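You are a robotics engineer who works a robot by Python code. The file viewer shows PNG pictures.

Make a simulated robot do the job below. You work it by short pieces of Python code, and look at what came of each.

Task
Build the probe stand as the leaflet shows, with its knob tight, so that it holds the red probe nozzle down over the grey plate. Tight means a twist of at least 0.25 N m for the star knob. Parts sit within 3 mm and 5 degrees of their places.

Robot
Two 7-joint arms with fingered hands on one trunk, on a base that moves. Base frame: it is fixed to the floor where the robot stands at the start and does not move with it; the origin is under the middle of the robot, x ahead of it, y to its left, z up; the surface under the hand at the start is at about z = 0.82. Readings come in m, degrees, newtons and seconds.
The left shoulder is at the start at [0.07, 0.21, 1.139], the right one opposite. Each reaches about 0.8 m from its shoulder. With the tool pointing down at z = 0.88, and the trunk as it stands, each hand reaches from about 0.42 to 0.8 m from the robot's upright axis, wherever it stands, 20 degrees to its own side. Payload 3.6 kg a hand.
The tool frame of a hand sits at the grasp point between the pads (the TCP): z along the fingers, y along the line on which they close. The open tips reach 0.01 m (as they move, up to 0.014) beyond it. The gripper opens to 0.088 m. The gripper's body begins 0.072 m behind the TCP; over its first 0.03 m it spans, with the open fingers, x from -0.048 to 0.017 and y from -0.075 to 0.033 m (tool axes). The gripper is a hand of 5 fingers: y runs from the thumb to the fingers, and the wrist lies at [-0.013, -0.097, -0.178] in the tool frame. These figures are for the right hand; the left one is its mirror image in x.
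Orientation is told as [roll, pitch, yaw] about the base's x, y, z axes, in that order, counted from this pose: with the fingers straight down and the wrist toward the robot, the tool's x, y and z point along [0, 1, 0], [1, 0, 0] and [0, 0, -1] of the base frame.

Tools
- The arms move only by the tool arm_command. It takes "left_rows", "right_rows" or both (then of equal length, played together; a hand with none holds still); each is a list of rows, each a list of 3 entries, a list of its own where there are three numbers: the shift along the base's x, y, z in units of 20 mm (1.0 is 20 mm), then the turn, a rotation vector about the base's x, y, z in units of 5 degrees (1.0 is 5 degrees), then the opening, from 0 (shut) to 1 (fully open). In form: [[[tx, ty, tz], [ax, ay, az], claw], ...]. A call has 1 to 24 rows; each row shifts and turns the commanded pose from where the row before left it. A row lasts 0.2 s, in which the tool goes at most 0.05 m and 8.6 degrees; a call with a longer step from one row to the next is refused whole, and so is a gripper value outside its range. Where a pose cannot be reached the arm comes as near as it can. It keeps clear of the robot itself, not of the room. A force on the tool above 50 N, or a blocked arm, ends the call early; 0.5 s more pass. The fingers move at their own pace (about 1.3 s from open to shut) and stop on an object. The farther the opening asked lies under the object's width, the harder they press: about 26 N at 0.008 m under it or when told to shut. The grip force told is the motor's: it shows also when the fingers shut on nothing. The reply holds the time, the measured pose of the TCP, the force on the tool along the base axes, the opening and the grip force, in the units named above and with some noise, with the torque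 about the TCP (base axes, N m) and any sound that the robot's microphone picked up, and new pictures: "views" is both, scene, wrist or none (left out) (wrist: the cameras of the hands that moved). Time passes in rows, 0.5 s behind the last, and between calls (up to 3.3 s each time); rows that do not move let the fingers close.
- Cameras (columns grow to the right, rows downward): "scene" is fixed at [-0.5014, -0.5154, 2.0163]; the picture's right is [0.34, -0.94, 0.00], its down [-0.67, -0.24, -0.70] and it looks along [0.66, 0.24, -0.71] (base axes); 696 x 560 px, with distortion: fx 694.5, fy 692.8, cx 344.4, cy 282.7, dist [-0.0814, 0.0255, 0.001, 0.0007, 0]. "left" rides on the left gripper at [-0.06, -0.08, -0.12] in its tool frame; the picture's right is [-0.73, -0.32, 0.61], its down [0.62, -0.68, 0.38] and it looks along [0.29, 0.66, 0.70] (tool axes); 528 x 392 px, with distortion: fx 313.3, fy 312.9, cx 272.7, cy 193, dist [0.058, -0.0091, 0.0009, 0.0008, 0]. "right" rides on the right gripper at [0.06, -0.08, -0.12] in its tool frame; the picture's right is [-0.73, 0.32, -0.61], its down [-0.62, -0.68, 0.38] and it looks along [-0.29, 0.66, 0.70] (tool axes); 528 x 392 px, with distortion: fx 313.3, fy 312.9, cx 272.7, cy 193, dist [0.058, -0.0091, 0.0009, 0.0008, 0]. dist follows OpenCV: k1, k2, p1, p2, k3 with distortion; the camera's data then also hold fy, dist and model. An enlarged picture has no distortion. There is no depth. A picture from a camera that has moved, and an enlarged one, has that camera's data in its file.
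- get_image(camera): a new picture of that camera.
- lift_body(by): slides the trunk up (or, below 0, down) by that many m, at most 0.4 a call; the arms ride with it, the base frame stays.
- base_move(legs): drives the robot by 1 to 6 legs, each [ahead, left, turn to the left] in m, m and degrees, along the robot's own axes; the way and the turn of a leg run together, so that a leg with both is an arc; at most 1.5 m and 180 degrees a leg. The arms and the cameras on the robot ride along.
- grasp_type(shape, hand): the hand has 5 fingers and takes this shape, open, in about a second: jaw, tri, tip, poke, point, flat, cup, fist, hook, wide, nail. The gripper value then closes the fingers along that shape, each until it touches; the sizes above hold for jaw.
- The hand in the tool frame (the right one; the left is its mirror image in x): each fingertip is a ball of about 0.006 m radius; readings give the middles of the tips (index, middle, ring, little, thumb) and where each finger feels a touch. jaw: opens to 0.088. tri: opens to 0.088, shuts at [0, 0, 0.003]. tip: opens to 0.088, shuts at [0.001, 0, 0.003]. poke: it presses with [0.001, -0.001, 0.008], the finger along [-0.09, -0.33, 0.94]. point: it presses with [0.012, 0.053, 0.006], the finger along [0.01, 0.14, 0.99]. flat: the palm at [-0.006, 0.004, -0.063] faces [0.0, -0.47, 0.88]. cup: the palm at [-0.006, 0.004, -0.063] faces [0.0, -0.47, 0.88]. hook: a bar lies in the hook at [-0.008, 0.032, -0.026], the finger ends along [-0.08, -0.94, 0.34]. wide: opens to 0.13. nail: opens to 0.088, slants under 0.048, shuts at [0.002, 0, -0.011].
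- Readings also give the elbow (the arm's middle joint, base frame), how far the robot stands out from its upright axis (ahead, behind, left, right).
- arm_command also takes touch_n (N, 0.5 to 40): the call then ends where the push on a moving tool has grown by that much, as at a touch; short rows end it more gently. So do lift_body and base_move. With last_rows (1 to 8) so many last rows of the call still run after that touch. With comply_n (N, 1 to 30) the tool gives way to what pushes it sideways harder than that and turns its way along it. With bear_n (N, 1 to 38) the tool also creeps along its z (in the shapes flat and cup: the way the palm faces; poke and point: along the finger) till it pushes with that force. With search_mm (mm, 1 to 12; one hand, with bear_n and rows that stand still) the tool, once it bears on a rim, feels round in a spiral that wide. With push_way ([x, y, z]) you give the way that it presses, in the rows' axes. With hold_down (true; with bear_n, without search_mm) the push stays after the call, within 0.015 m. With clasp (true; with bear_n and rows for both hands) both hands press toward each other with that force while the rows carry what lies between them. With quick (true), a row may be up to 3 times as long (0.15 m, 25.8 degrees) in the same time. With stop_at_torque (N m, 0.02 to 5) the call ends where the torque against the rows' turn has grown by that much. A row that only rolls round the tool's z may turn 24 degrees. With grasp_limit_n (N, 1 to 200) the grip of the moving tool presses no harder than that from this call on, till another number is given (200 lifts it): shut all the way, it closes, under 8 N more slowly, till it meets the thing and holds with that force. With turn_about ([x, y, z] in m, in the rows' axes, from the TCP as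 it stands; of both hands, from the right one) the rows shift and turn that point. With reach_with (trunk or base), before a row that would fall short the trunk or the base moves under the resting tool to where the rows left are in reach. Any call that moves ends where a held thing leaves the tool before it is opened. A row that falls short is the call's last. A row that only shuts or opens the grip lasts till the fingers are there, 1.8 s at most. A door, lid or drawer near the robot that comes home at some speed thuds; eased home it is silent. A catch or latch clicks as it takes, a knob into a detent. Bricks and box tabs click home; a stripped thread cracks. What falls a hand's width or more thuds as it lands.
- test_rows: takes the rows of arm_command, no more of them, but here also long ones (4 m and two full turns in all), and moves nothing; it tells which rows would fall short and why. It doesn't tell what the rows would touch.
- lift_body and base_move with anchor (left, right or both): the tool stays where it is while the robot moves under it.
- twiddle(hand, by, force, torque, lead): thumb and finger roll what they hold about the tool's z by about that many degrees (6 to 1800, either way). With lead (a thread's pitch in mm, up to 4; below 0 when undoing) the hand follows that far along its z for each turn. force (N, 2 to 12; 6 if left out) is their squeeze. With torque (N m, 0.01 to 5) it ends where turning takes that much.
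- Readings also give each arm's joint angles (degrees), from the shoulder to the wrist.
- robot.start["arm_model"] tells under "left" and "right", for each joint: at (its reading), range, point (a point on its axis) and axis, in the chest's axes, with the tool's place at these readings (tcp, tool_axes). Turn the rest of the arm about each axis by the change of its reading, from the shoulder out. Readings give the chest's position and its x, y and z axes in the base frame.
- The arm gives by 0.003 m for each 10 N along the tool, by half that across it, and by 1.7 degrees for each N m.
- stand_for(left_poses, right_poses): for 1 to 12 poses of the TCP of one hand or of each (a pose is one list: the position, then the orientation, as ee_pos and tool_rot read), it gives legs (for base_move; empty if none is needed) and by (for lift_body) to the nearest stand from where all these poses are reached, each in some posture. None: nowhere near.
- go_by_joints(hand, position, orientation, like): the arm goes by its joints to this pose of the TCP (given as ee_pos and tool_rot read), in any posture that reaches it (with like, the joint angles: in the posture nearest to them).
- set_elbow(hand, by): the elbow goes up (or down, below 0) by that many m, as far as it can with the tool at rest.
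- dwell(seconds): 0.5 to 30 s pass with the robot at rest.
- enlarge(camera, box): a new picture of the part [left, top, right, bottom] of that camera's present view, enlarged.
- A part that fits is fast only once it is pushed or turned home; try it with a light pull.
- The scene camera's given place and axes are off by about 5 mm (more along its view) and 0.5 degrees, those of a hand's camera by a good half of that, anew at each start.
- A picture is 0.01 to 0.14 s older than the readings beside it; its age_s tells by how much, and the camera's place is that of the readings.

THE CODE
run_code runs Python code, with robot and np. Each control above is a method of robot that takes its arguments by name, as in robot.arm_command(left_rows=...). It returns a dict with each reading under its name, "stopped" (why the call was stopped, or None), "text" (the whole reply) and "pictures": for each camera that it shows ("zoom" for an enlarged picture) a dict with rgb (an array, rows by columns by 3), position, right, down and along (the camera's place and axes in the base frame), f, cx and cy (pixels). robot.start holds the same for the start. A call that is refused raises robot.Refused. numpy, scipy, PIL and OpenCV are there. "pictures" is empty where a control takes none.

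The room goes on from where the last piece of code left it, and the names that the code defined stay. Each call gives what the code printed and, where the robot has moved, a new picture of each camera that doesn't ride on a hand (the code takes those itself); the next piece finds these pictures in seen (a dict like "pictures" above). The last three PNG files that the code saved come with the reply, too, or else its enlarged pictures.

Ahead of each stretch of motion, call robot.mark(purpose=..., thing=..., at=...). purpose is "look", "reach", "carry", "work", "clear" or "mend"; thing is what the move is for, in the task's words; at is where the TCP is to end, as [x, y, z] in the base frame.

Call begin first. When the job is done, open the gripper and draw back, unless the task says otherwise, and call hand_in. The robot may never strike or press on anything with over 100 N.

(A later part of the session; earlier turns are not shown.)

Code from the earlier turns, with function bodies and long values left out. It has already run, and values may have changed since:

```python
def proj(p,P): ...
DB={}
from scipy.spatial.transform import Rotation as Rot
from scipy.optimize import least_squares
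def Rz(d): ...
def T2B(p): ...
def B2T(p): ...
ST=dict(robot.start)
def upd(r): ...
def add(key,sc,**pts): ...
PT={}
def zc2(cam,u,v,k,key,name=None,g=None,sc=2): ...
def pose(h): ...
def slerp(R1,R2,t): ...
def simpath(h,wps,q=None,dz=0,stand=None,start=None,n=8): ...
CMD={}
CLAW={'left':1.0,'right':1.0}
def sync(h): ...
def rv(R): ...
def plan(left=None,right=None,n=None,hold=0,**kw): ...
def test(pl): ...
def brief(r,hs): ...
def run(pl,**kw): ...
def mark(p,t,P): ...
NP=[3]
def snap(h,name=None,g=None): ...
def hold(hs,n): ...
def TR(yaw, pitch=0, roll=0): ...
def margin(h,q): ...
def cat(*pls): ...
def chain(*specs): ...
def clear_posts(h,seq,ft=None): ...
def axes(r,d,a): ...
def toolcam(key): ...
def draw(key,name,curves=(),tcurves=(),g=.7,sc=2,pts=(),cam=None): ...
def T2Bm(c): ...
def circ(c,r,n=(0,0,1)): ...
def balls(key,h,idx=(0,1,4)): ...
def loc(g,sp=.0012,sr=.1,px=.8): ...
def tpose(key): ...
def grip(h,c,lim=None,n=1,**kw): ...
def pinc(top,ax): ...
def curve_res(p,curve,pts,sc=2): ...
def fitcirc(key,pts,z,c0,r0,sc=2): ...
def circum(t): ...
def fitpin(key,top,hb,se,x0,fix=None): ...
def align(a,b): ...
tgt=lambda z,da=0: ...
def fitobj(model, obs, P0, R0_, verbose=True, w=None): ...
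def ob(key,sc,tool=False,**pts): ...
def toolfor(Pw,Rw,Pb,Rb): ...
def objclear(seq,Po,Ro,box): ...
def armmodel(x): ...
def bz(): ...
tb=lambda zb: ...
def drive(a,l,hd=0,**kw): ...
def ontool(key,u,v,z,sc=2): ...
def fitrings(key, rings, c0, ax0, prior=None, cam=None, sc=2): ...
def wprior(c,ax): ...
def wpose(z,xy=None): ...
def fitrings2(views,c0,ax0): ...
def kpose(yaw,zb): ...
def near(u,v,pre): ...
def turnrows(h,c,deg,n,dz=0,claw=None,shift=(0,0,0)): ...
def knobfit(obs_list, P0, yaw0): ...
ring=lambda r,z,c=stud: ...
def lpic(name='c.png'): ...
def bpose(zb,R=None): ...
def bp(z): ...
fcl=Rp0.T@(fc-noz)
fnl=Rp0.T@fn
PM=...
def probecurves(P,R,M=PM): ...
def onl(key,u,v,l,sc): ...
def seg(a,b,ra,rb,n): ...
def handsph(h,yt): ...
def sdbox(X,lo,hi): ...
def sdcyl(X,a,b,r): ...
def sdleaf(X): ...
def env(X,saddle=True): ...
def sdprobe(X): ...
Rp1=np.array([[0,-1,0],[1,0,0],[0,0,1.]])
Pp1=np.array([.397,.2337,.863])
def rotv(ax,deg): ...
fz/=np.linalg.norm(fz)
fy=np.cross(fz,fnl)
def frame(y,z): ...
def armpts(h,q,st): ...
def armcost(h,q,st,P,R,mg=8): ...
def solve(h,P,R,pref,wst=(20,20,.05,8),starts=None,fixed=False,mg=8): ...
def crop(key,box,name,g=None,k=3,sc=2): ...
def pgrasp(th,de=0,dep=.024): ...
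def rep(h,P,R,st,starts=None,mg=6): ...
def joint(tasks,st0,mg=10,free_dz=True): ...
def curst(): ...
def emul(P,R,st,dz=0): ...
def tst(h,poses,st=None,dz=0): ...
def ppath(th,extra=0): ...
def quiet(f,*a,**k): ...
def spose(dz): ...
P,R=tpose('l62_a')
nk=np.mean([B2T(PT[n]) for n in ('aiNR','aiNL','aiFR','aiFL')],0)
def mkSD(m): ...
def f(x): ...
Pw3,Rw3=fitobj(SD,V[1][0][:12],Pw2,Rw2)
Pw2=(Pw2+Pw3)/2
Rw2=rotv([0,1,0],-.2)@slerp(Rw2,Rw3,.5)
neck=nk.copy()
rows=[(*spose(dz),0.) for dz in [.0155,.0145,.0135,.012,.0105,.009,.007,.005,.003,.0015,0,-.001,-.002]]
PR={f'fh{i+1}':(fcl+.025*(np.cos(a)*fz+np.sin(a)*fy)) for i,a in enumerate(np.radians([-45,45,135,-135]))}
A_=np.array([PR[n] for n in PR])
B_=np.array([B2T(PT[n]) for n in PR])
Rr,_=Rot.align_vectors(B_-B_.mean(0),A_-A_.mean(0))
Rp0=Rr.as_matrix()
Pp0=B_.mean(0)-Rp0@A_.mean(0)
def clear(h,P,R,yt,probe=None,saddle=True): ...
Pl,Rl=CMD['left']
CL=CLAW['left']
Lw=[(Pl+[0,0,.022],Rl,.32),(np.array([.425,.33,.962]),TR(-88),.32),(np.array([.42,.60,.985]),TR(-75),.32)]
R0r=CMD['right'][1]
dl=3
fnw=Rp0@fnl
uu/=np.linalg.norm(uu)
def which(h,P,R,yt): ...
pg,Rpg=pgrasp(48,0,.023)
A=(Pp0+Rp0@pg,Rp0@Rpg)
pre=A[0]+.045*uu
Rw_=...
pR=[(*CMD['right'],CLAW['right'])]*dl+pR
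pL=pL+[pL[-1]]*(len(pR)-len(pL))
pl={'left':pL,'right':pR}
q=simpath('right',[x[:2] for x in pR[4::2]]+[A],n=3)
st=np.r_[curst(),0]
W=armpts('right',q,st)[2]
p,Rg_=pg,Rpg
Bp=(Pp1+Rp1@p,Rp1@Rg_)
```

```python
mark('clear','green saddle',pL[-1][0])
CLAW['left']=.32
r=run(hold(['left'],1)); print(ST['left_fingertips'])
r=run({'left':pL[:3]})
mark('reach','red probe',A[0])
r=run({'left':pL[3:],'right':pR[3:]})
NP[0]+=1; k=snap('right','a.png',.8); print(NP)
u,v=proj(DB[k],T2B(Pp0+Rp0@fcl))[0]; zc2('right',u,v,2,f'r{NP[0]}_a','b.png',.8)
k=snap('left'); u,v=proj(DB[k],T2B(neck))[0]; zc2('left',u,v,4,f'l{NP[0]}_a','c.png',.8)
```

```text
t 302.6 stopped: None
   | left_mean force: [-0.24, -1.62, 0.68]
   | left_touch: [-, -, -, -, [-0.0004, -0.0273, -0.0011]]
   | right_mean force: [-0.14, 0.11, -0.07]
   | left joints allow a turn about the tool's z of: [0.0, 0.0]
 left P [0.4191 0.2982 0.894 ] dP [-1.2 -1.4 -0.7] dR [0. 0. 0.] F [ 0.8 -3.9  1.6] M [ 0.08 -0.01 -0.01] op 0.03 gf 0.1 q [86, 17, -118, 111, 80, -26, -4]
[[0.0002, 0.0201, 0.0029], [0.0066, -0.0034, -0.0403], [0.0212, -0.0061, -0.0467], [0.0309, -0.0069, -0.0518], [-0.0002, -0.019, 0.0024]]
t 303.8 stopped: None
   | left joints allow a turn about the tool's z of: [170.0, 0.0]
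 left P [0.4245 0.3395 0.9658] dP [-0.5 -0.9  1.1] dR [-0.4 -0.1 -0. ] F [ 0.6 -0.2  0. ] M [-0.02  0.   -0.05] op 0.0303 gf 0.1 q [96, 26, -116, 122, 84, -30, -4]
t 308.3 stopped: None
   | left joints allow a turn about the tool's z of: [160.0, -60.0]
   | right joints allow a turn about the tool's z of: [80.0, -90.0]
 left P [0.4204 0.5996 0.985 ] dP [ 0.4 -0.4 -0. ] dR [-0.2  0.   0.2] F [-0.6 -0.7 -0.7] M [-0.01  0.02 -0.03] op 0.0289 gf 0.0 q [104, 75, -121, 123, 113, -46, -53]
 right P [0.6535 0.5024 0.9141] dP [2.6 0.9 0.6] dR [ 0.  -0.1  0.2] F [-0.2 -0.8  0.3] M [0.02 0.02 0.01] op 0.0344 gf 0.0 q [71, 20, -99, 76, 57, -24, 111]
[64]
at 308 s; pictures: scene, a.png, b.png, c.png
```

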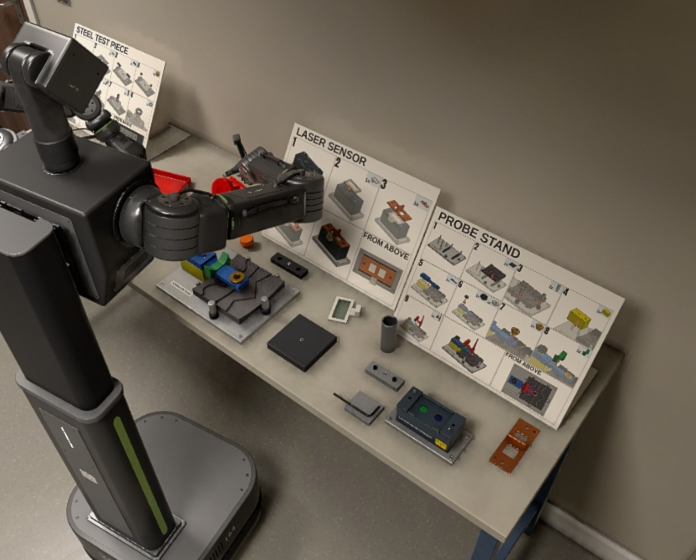

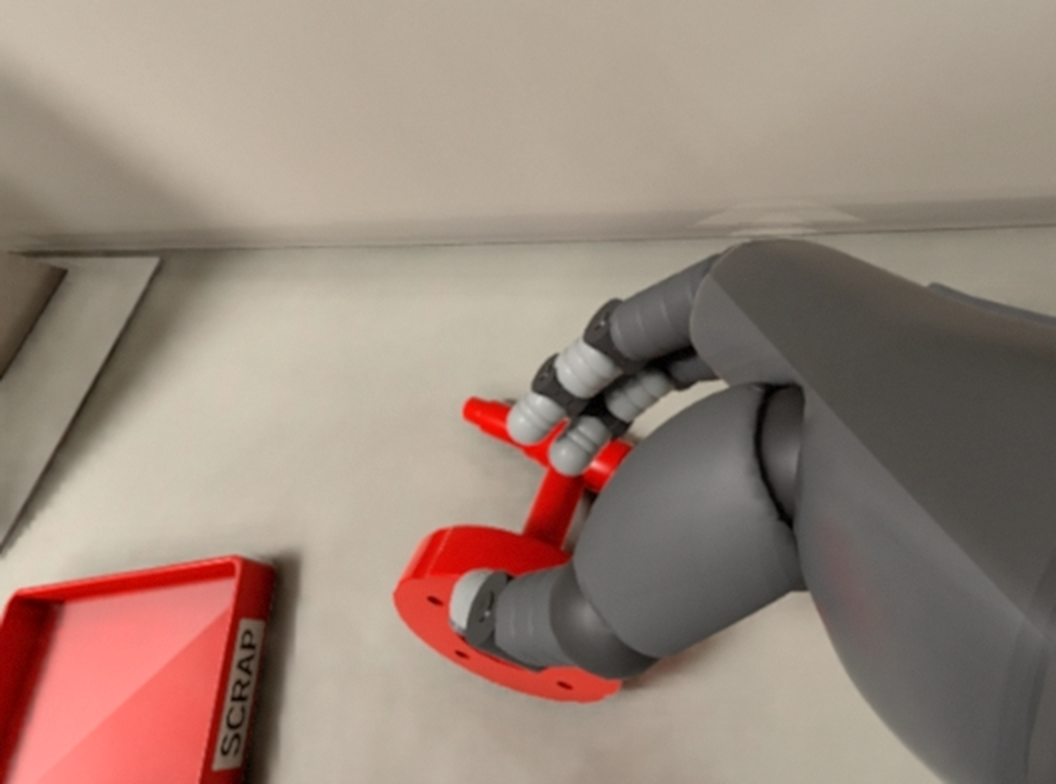

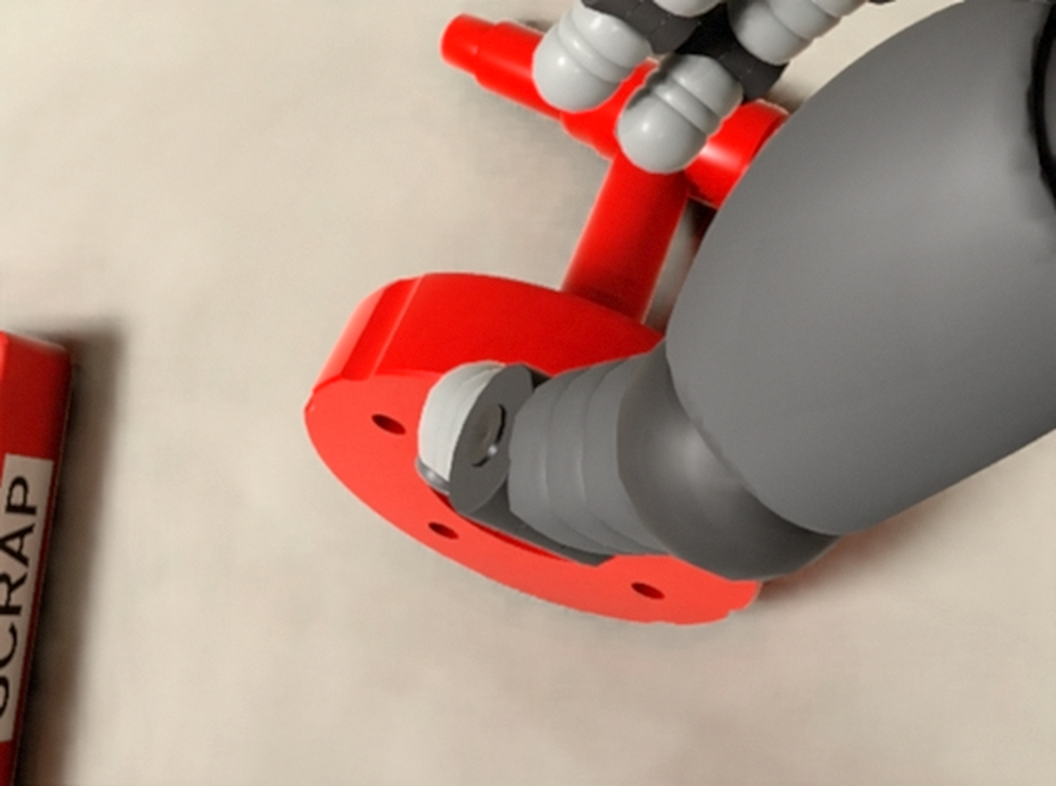

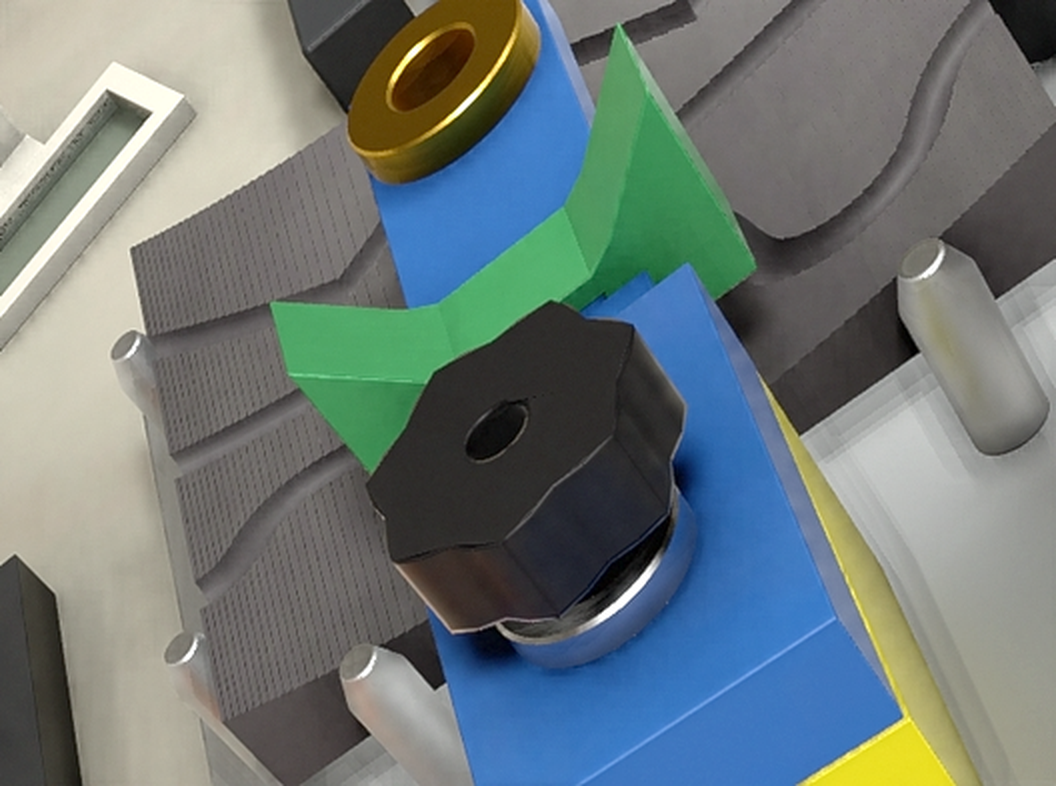

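```python
add('r64_a',2,fh4=(388,423),fh3=(443,530),fh2=(647,590),noz=(449,40))
P,R=loc('r64',sp=.002,sr=.15); print(P,pose('right')[0],CMD['right'][0],rv(R@CMD['right'][1].T))
draw('r64_a','a.png',probecurves(Pp0,Rp0),g=.8)
u,v=proj(seen['scene'],T2B(np.array([.4,.26,.89])))[0]; zc2('scene',u,v,6,'s64_a','b.png',.8,1.5)
sv=CMD['right']; CMD['right']=(P,R)
tst('right',[A,(A[0]+[0,0,.08],A[1]),((A[0]+Bp[0])/2+[0,0,.12],slerp(A[1],Bp[1],.5)),(Bp[0]+[0,0,.05],Bp[1]),Bp,(Bp[0]-.04*Bp[1][:,2],Bp[1])])
CMD['right']=sv
```

```text
r64 shift [-0.5  0.6 -1.3] [-0.05  0.07 -0.22] {'fh2': 0.6, 'fh3': 0.4, 'fh4': 0.3, 'noz': 2.3}
[0.6533 0.5008 0.9123] [0.6535 0.5024 0.9141] [0.6509 0.5016 0.9135] [-0.1656 -0.0103  0.1173]
every row is in reach
at 308 s; pictures: scene, a.png, b.png
```

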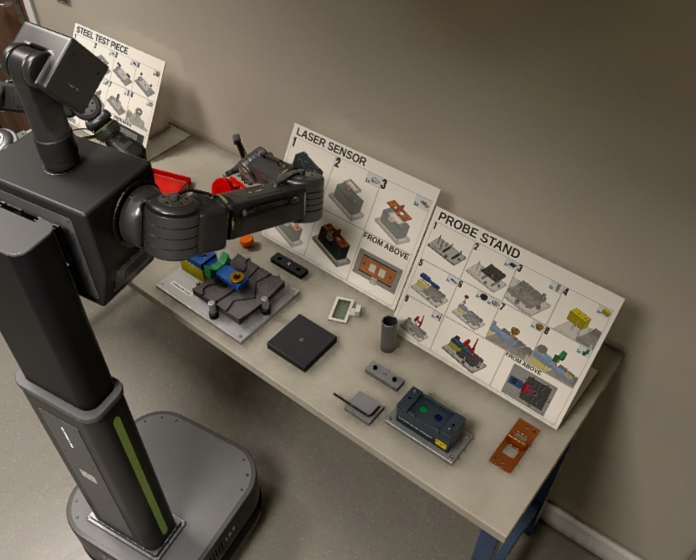

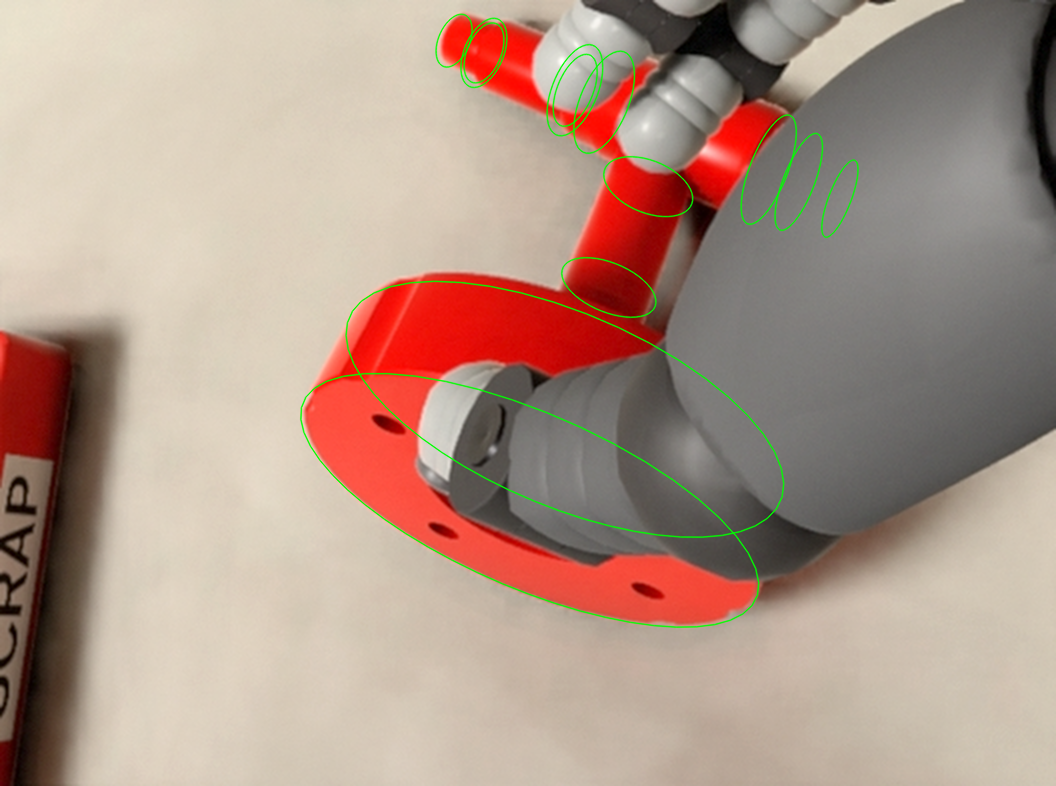

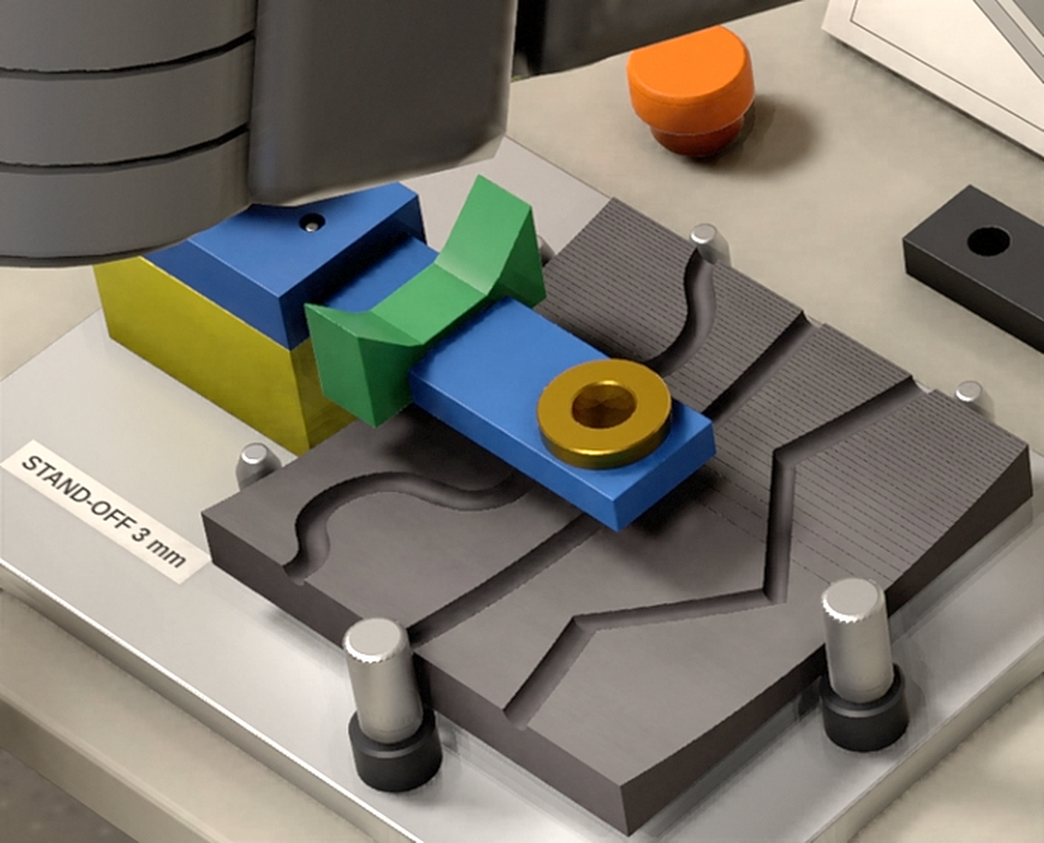

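```python
PM['tf']=.016
CMD['right']=(P,R)
A=(A[0]-.0005*fnw,A[1])
mark('reach','red probe',A[0])
r=run(plan(right=[(A[0],A[1],CLAW['right'])],v=.014))
r=grip('right',0.,lim=30)
NP[0]+=1; k=snap('right'); zc2('right',264,215,2,f'r{NP[0]}_a','a.png',.8); print(NP)
```

```text
t 309.7 stopped: None
   | right joints allow a turn about the tool's z of: [80.0, -80.0]
 right P [0.6336 0.5022 0.8724] dP [-0.7  0.9  0.7] dR [-0.2 -0.1 -0.1] F [-0.7  0.4 -0.9] M [-0.02  0.    0.  ] op 0.0344 gf 0.0 q [64, 20, -97, 76, 46, -23, 117]
t 311.1 stopped: None
   | left_mean force: [-0.28, -0.07, 0.1]
   | right_mean force: [0.28, -0.06, -0.29]
   | right_touch: [[0.0072, 0.0071, 0.0039], [-0.0076, 0.0076, 0.0029], -, -, [0.0008, -0.0108, 0.0019]]
   | right joints allow a turn about the tool's z of: [80.0, -80.0]
 right P [0.6337 0.5022 0.8725] dP [-0.6  0.9  0.8] dR [-0.2 -0.1 -0.1] F [-0.9  0.2  1.1] M [0.03 0.04 0.03] op 0.0124 gf 25.8 q [64, 20, -97, 76, 47, -23, 117]
[[0.0081, 0.0096, 0.0038], [-0.0078, 0.0111, 0.0032], [-0.0216, -0.006, -0.0479], [-0.0309, -0.0073, -0.0533], [-0.0004, -0.0137, 0.0014]]
[65]
at 311 s; pictures: scene, a.png
```

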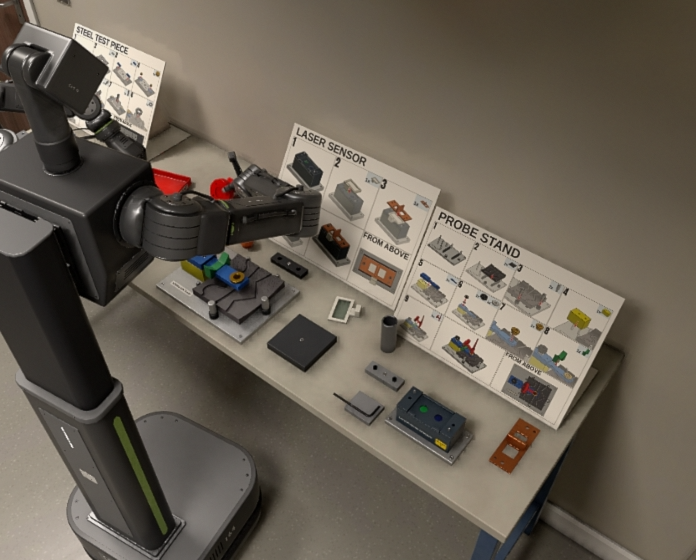

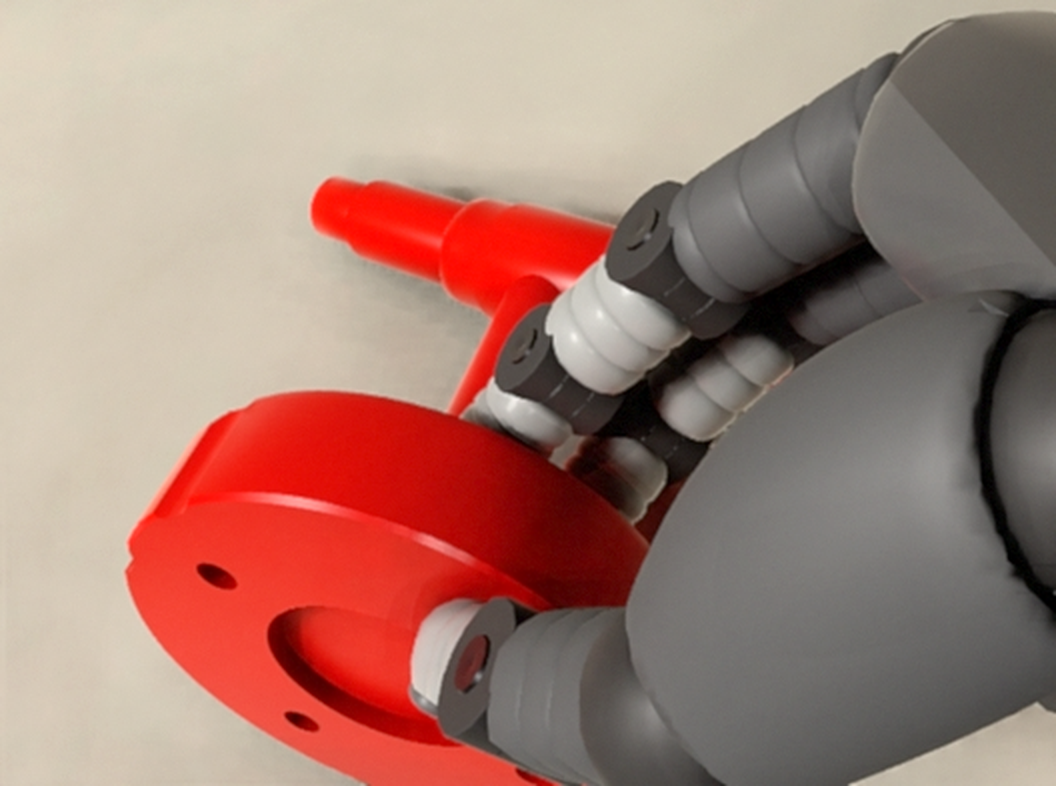

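```python
P,R=CMD['right']; Ppt=R.T@(Pp0-P); Rpt=R.T@Rp0
bc=np.array([.3979,.2335,.8949])
Rp1=Rz(.3)@np.array([[0,-1,0],[1,0,0],[0,0,1.]])
def ppose(zn,xy=None): return toolfor([bc[0],bc[1],zn] if xy is None else [xy[0],xy[1],zn],Rp1,Ppt,Rpt)
mark('carry','red probe',ppose(.864)[0])
r=run(plan(right=[(P+[-.001,0,.012],R,0.),(P+[-.006,0,.034],R,0.)],v=.015))
NP[0]+=1; k=snap('right'); zc2('right',264,215,2,f'r{NP[0]}_a','a.png',.8); print(NP)
PS=np.array([[0,0,z,r_] for z,r_ in [(0.004,.006),(.02,.008),(.05,.011),(.08,.01),(.11,.006),(.14,.004),(.16,.004)]]+[[*(fcl-.008*fnl+.029*(np.cos(a)*fz+np.sin(a)*fy)),.011] for a in np.linspace(0,6.28,12)])
def carry():
    P,R=CMD['right']; Pg,Rg=ppose(.905)
    return plan(right=[(np.array([.59,.48,.96]),slerp(R,Rg,.16),0.),(np.array([.51,.40,1.02]),slerp(R,Rg,.55),0.),(np.array([.43,.315,1.03]),slerp(R,Rg,.92),0.),(Pg+[0,0,.015],Rg,0.),(Pg,Rg,0.)],v=.03,w=7)
pl=carry()
for b in pl['right']:
    X=b[0]+(Ppt+PS[:,:3]@Rpt.T)@b[1].T; Sa=handsph('left',.02); Xa=CMD['left'][0]+Sa[:,:3]@CMD['left'][1].T; Sb=handsph('right',.012); Xb=np.r_[b[0]+Sb[:,:3]@b[1].T,X]; rb=np.r_[Sb[:,3],PS[:,3]]
    print(clear('right',b[0],b[1],.012)['env'],round(1000*(env(X)-PS[:,3]).min()),round(1000*(np.linalg.norm(Xa[:,None]-Xb,axis=2)-Sa[:,3:4]-rb).min()),end=' | ')
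print(); test(pl); q=simpath('right',[x[:2] for x in pl['right'][1::2]]+[ppose(.864)],n=3)
```

```text
t 312.5 stopped: None
   | right_touch: [[0.0071, 0.0075, 0.0039], [-0.0087, 0.0064, 0.003], -, -, [0.0, -0.0099, 0.002]]
   | right joints allow a turn about the tool's z of: [90.0, -100.0]
 right P [0.6266 0.5026 0.9064] dP [-1.8  1.3  0.7] dR [-0.2 -0.1 -0.1] F [-0.2  0.3 -1.5] M [-0.03 -0.02  0.  ] op 0.0081 gf 25.6 q [67, 22, -96, 83, 46, -28, 120]
[66]
40 44 168 | 56 51 161 | 69 54 147 | 82 71 135 | 94 82 128 | 103 84 126 | 113 75 127 | 123 67 132 | 119 67 140 | 111 65 151 | 106 48 163 | 104 44 177 | 102 30 185 | 104 27 191 | 96 40 201 | 79 25 200 | 68 14 197 | 
17 rows: every row is in reach
right fingertips at the last pose, as now bent (base frame): [[0.487, 0.135, 0.983], [0.475, 0.136, 0.995], [0.504, 0.13, 1.047], [0.499, 0.129, 1.057], [0.491, 0.157, 0.995]]
right [0.603 0.489 0.944] err 0.0 0.0 [ 73.  24. -95.  92.  53. -44. 124.]
right [0.574 0.467 0.976] err 0.0 0.0 [ 80.  24. -94. 100.  64. -60. 130.]
right [0.547 0.44  1.001] err 0.0 0.0 [ 85.  24. -93. 103.  75. -74. 135.]
right [0.521 0.411 1.017] err 0.0 0.0 [ 94.  23. -99. 104.  90. -80. 140.]
right [0.492 0.382 1.023] err 0.0 0.0 [ 105.   21. -110.  104.  107.  -80.  143.]
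right [0.463 0.352 1.028] err 0.0 0.0 [ 113.   17. -121.  105.  122.  -80.  143.]
right [0.435 0.321 1.03 ] err 0.1 0.1 [ 120.   12. -132.  105.  137.  -80.  140.]
right [0.415 0.295 1.004] err 0.0 0.0 [ 118.    9. -139.  105.  143.  -80.  139.]
right [0.415 0.295 0.952] err 0.0 0.0 [ 111.    7. -142.  102.  140.  -75.  139.]
at 313 s; pictures: scene, a.png
```

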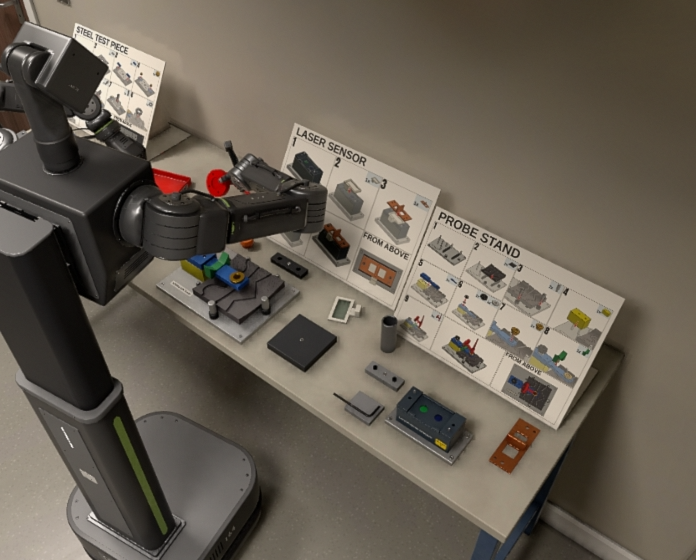

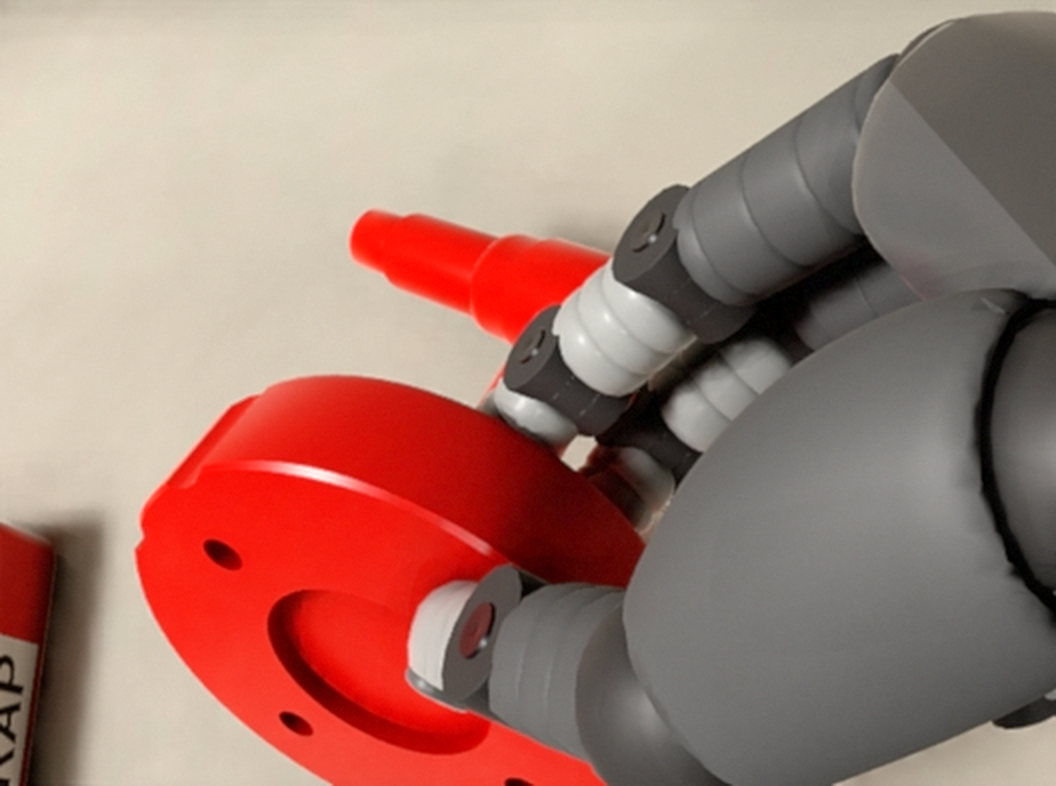

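```python
PR['sh']=np.array([0,0,.031]); PR['fc']=fcl.copy()
def fitprobe(obs,curves,P0,R0_,cams=None,verbose=True,prior=(.01,.15)):
    # obs as for fitobj; curves: (cam, frame fn, centre, radius, normal, points, sc)
    def f(x):
        R=Rot.from_rotvec(x[3:]).as_matrix()@R0_; P=P0+x[:3]+(R0_-R)@fcl
        r=[proj(cam,fr(P+R@np.array(PR[n])))[0]-((np.array([u,v])+.5)/sc-.5) for cam,fr,n,u,v,sc in obs]
        r+=[curve_res(cam,np.array([fr(p) for p in circ(P+R@np.array(c),rr,R@np.array(nn))]),pts,sc)/sc for cam,fr,c,rr,nn,pts,sc in curves]
        return np.concatenate(r+[x[:3]/prior[0],x[3:]/prior[1]])
    s=least_squares(f,np.zeros(6),x_scale=1e-3); R=Rot.from_rotvec(s.x[3:]).as_matrix()@R0_
    if verbose: print('res',s.fun[:-6].round(1))
    return P0+s.x[:3]+(R0_-R)@fcl,R
idf=lambda p:p
def cvT(key,sc,**kw):
    D=dict(face=(fcl,.0365,fnl),back=(fcl-.016*fnl,.0365,fnl),rec=(fcl,.0158,fnl))
    return [(toolcam(key),idf,*D[n],pts,sc) for n,pts in kw.items()]
P65,R65=fitprobe(ob('r65_a',2,True,fh4=(216,576),fh3=(301,721),noz=(325,205)),cvT('r65_a',2,face=[(250,493),(340,503),(430,540),(500,575),(140,625),(200,695),(290,750)],back=[(300,391),(380,396),(460,416),(550,460),(620,515)],rec=[(268,640),(290,610),(300,692),(370,730),(440,745)]),Ppt,Rpt)
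P66,R66=fitprobe(ob('r66_a',2,True,fh4=(222,555),fh3=(295,723),noz=(364,237)),cvT('r66_a',2,face=[(250,462),(340,472),(430,515),(490,552),(145,600),(200,685),(290,760)],back=[(310,376),(380,380),(460,400),(550,450),(620,520)],rec=[(268,630),(300,592),(300,692),(370,738),(450,751)]),Ppt,Rpt)
R=CMD['right'][1]
print('65',rv(R65@Rpt.T),P65-Ppt); print('66 tool',rv(R66@Rpt.T),'world',R@rv(R66@Rpt.T),'probe',Rpt.T@rv(R66@Rpt.T),P66-Ppt)
draw('r66_a','a.png',tcurves=probecurves(P66,R66),g=.8)
for dz in (0,.04,.08,.12):
    x=solve('right',*ppose(.905),np.r_[curst(),dz],fixed=True,starts=[q],mg=12); y=solve('right',*ppose(.864),np.r_[curst(),dz],fixed=True,starts=[q],mg=12); print(dz,x[0].round(),round(x[3],1),y[0].round(),round(y[3],1))
```

```text
res [ 0.2 -1.  -1.   0.5 -0.5  0.9  0.4  2.7 -0.3 -0.3 -0.1  1.5 -0.9 -1.3 -0.7  0.6  0.4 -1.  -0.2 -0.4  1.8  0.3 -1.1]
res [ 0.6 -1.5 -0.7 -0.4  0.2  1.2  0.2  2.9  0.1 -0.4 -1.3 -0.2 -0.9 -1.2 -0.7  1.4  1.2 -2.2  0.1 -1.   2.2  1.2 -1.2]
65 [ 1.5442 -0.7556 -0.461 ] [-0.0009 -0.0059  0.0026]
66 tool [ 2.8474 -1.5278  6.1032] world [-2.014   6.58   -0.5813] probe [ 3.0574  1.9596 -5.874 ] [-0.0112 -0.0026  0.0064]
0 [ 118.    8. -141.  106.  144.  -77.  139.] 8.4 [ 111.    8. -140.  103.  138.  -76.  141.] 7.0
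0.04 [ 111.    8. -140.  103.  138.  -76.  141.] 7.0 [ 103.    8. -140.   99.  133.  -75.  143.] 6.1
0.08 [ 103.    8. -140.  100.  133.  -75.  143.] 6.1 [  96.    8. -139.   95.  129.  -75.  143.] 5.5
0.12 [  96.    8. -139.   95.  129.  -75.  143.] 5.5 [  89.    8. -139.   89.  125.  -74.  143.] 5.3
at 313 s; pictures: a.png
```

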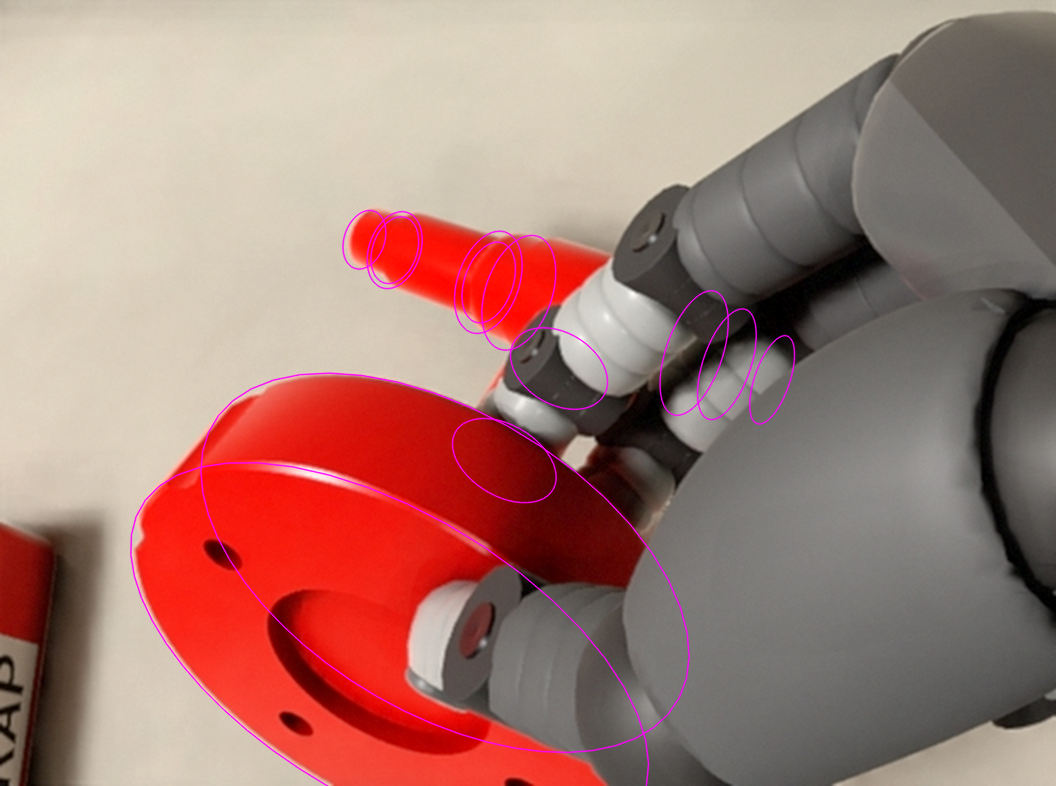

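```python
Ppt0,Rpt0=Ppt.copy(),Rpt.copy()
def sag(v):
    Qs=Rot.from_rotvec(np.radians(v)).as_matrix(); c=np.array([0,0,.003]); return c+Qs@(Ppt0-c),Qs@Rpt0
for v in [(0,0,0),(4,0,-5.5),(7,2,-8),(3,-1.5,6)]:
    Ppt,Rpt=sag(v); print(v)
    for dz in (0,.08):
        x=solve('right',*ppose(.905),np.r_[curst(),dz],fixed=True,starts=[q],mg=12); y=solve('right',*ppose(.864),np.r_[curst(),dz],fixed=True,starts=[q],mg=12); print('  ',dz,x[0].round(),round(x[3],1),y[0].round(),round(y[3],1),quiet(tst,'right',[b[:2] for b in carry()['right']]+[ppose(.864)],curst(),dz)[1][:100])
```

```text
(0, 0, 0)
   0 [ 118.    8. -141.  106.  144.  -77.  139.] 8.4 [ 111.    8. -140.  103.  138.  -76.  141.] 7.0 every row is in reach
   0.08 [ 103.    8. -140.  100.  133.  -75.  143.] 6.1 [  96.    8. -139.   95.  129.  -75.  143.] 5.5 every row is in reach
(4, 0, -5.5)
   0 [ 118.    3. -143.  103.  147.  -81.  141.] 11.9 [ 110.    4. -142.  100.  142.  -79.  143.] 10.4 every row is in reach
   0.08 [ 103.    4. -142.   96.  137.  -79.  145.] 9.5 [  96.    4. -142.   91.  133.  -78.  145.] 9.1 every row is in reach
(7, 2, -8)
   0 [ 117.   -0. -144.  100.  149.  -84.  140.] 15.3 [ 110.    0. -144.   97.  145.  -83.  142.] 13.7 right hand would fall short: row 16, 17 (row 16: joint 3, 6 at its end (1 is at the shoulder); short
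   0.08 [ 103.    1. -144.   93.  140.  -82.  143.] 12.9 [  95.    0. -143.   87.  136.  -82.  144.] 12.5 every row is in reach
(3, -1.5, 6)
   0 [ 120.    7. -140.  109.  140.  -75.  138.] 6.3 [ 112.    7. -139.  106.  134.  -74.  141.] 5.2 every row is in reach
   0.08 [ 105.    8. -139.  103.  128.  -74.  143.] 4.5 [  97.    8. -139.   98.  123.  -73.  144.] 4.1 every row is in reach
at 313 s; pictures: scene
```

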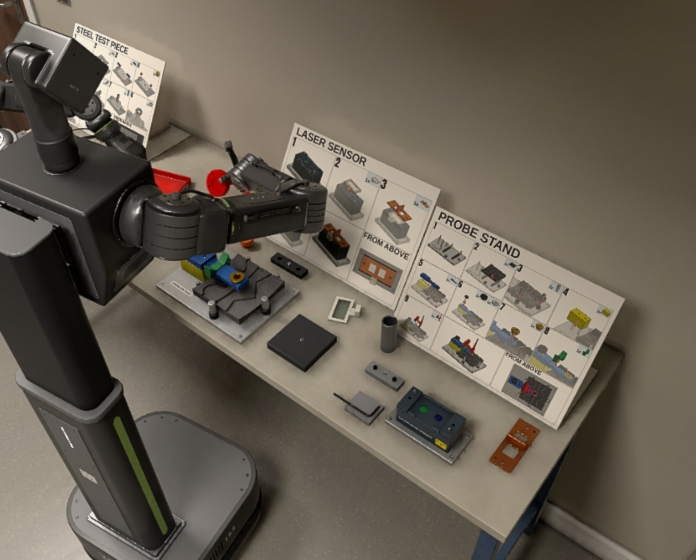

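```python
Ppt,Rpt=sag((4,0,-5.5)); c0=curst()
for st in ([c0[0],c0[1],10,.08],[c0[0],c0[1],20,.08],[c0[0],c0[1],28,.08],[.11,c0[1],20,.08],[.11,.30,20,.08],[.11,.35,20,.08],[.13,.32,10,.08],[.11,.32,26,.08],[.11,.32,26,0]):
    st=np.array(st); x=solve('right',*ppose(.905),st,fixed=True,starts=[q],mg=16); y=solve('right',*ppose(.864),st,fixed=True,starts=[q],mg=16); print(st,x[0].round(),round(x[3],1),y[0].round(),round(y[3],1),armpts('right',y[0],st)[2][3].round(2))
zc2('scene',130,230,2,'s66_a','a.png',.8,1.5)
```

```text
[ 0.0878  0.3235 10.      0.08  ] [ 103.    4. -141.   96.  136.  -79.  146.] 13.8 [  96.    4. -141.   91.  132.  -78.  146.] 13.3 [0.5  0.18 1.33]
[ 0.0878  0.3235 20.      0.08  ] [ 102.   20. -140.  106.  130.  -77.  153.] 12.1 [  95.   19. -140.  101.  126.  -76.  153.] 11.2 [0.53 0.17 1.32]
[ 0.0878  0.3235 28.      0.08  ] [ 102.   33. -141.  112.  126.  -76.  158.] 11.5 [  94.   32. -139.  107.  122.  -75.  157.] 10.2 [0.56 0.17 1.32]
[ 0.11    0.3235 20.      0.08  ] [ 102.   20. -140.  110.  130.  -75.  157.] 10.0 [  95.   19. -139.  104.  125.  -74.  157.] 9.3 [0.56 0.17 1.32]
[ 0.11  0.3  20.    0.08] [ 102.   16. -139.  106.  133.  -75.  156.] 10.0 [  94.   15. -138.  101.  128.  -74.  156.] 9.4 [0.55 0.17 1.32]
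[ 0.11  0.35 20.    0.08] [ 102.   25. -140.  113.  126.  -75.  157.] 10.5 [  95.   24. -140.  108.  121.  -75.  157.] 9.6 [0.56 0.17 1.32]
[ 0.13  0.32 10.    0.08] [ 103.    4. -139.  104.  136.  -75.  152.] 9.7 [  95.    4. -139.   99.  130.  -75.  153.] 9.6 [0.54 0.18 1.32]
[ 0.11  0.32 26.    0.08] [ 102.   28. -140.  114.  127.  -74.  160.] 9.4 [  94.   27. -139.  109.  123.  -73.  160.] 8.3 [0.57 0.17 1.32]
[ 0.11  0.32 26.    0.  ] [ 117.   28. -142.  121.  137.  -77.  158.] 12.2 [ 109.   28. -141.  118.  132.  -75.  159.] 10.3 [0.57 0.16 1.31]
at 313 s; pictures: a.png
```

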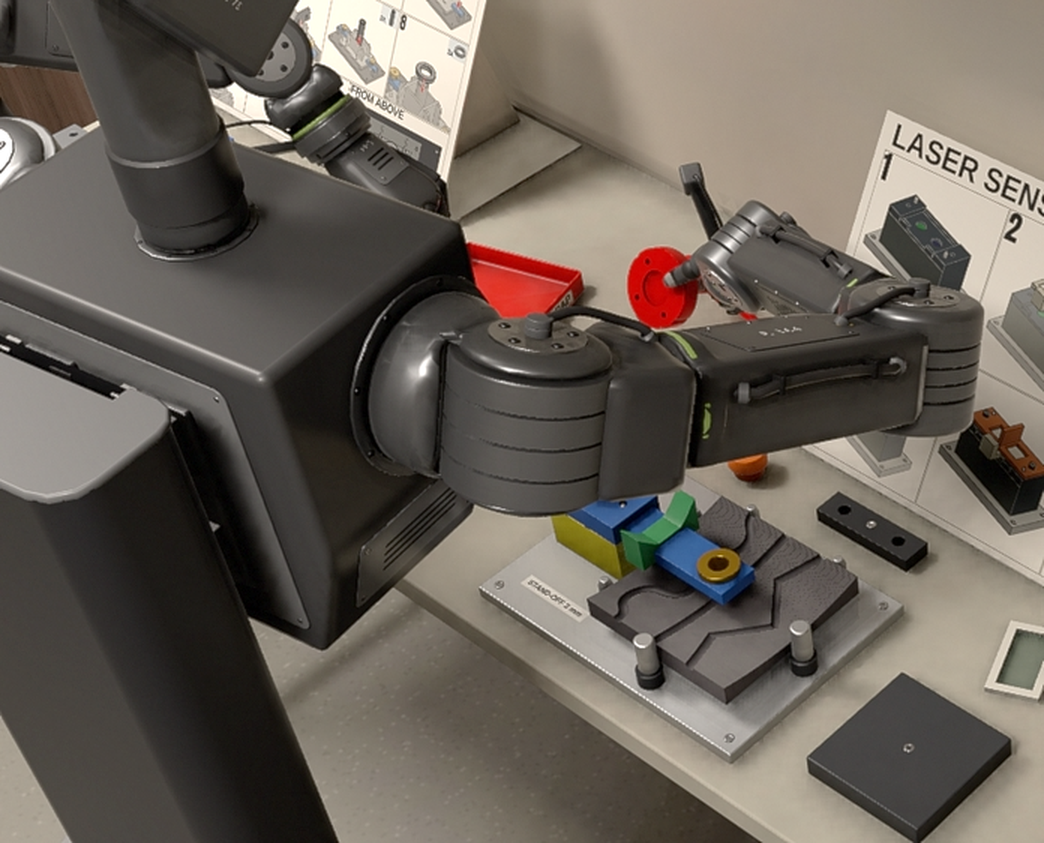

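```python
Ppt,Rpt=sag((3.5,0,-4))
mark('carry','red probe',ppose(.864)[0])
r=upd(robot.lift_body(by=.09)); brief(r,['right','left']); sync('right'); sync('left')
def carry():
    P,R=CMD['right']; Pg,Rg=ppose(.912)
    return plan(right=[(np.array([.53,.42,1.025]),slerp(R,Rg,.5),0.),(np.array([.435,.32,1.03]),slerp(R,Rg,.94),0.),(Pg+[0,0,.012],Rg,0.),(Pg,Rg,0.)],v=.03,w=7)
pl=carry(); worst=[]
for b in pl['right']:
    X=b[0]+(Ppt+PS[:,:3]@Rpt.T)@b[1].T; Sa=handsph('left',.02); Xa=CMD['left'][0]+Sa[:,:3]@CMD['left'][1].T; Sb=handsph('right',.012); Xb=np.r_[b[0]+Sb[:,:3]@b[1].T,X]; rb=np.r_[Sb[:,3],PS[:,3]]
    worst.append([clear('right',b[0],b[1],.012)['env'],round(1000*(env(X)-PS[:,3]).min()),round(1000*(np.linalg.norm(Xa[:,None]-Xb,axis=2)-Sa[:,3:4]-rb).min())])
print(np.array(worst).T)
_,txt=quiet(test,pl); print(txt)
if 'every row' in txt and np.min(worst)>15:
    r=run(pl)
    NP[0]+=1; k=snap('right','b.png',.8); zc2('right',264,215,2,f'r{NP[0]}_a','a.png',.8); print(NP)
    u,v=proj(seen['scene'],T2B(np.array([.4,.26,.96])))[0]; zc2('scene',u,v,5,f's{NP[0]}_a','c.png',.8,1.5)
```

```text
t 314.3 stopped: None
   | right_touch: [[0.009, 0.0066, 0.0042], [-0.0073, 0.0059, 0.0022], -, -, [0.001, -0.0107, 0.0031]]
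 right P [0.6275 0.5032 0.9957] dP [-0.9  1.9 90. ] dR [-0.2 -0.1 -0.2] F [-0.3  0.1 -0.8] M [-0.01  0.02 -0.01] op 0.0079 gf 25.7 q [67, 22, -96, 83, 46, -28, 120]
 left P [0.4215 0.5984 1.073 ] dP [ 1.5 -1.6 88. ] dR [-0.2  0.1  0.2] F [-1.  -0.7 -0.8] M [ 0.01 -0.02 -0.01] op 0.0289 gf 0.0 q [101, 75, -118, 123, 112, -47, -52]
[[ 66  75  82  91  99 106 113 120 128 125 117 111 108 104 105 100  86  76]
 [ 67  60  61  72  84  89  92  84  74  72  71  52  46  33  27  43  31  21]
 [165 159 154 150 147 145 144 144 144 146 149 152 152 153 156 163 164 161]]
18 rows: every row is in reach
right fingertips at the last pose, as now bent (base frame): [[0.488, 0.133, 0.991], [0.478, 0.135, 1.003], [0.505, 0.13, 1.056], [0.501, 0.132, 1.066], [0.492, 0.156, 1.0]]
t 318.4 stopped: None
   | right_touch: [[0.0074, 0.0058, 0.0027], [-0.0113, 0.0072, 0.0023], -, -, [-0.0018, -0.0117, 0.0023]]
   | right joints allow a turn about the tool's z of: [10.0, -120.0]
 right P [0.413  0.2941 1.002 ] dP [-2.  -0.7  2. ] dR [ 0.  -0.2  0. ] F [ 0.2  0.5 -1.1] M [ 0.02 -0.03  0.01] op 0.0088 gf 25.5 q [100, 7, -138, 96, 132, -80, 147]
[67]
at 318 s; pictures: scene, b.png, a.png, c.png
```

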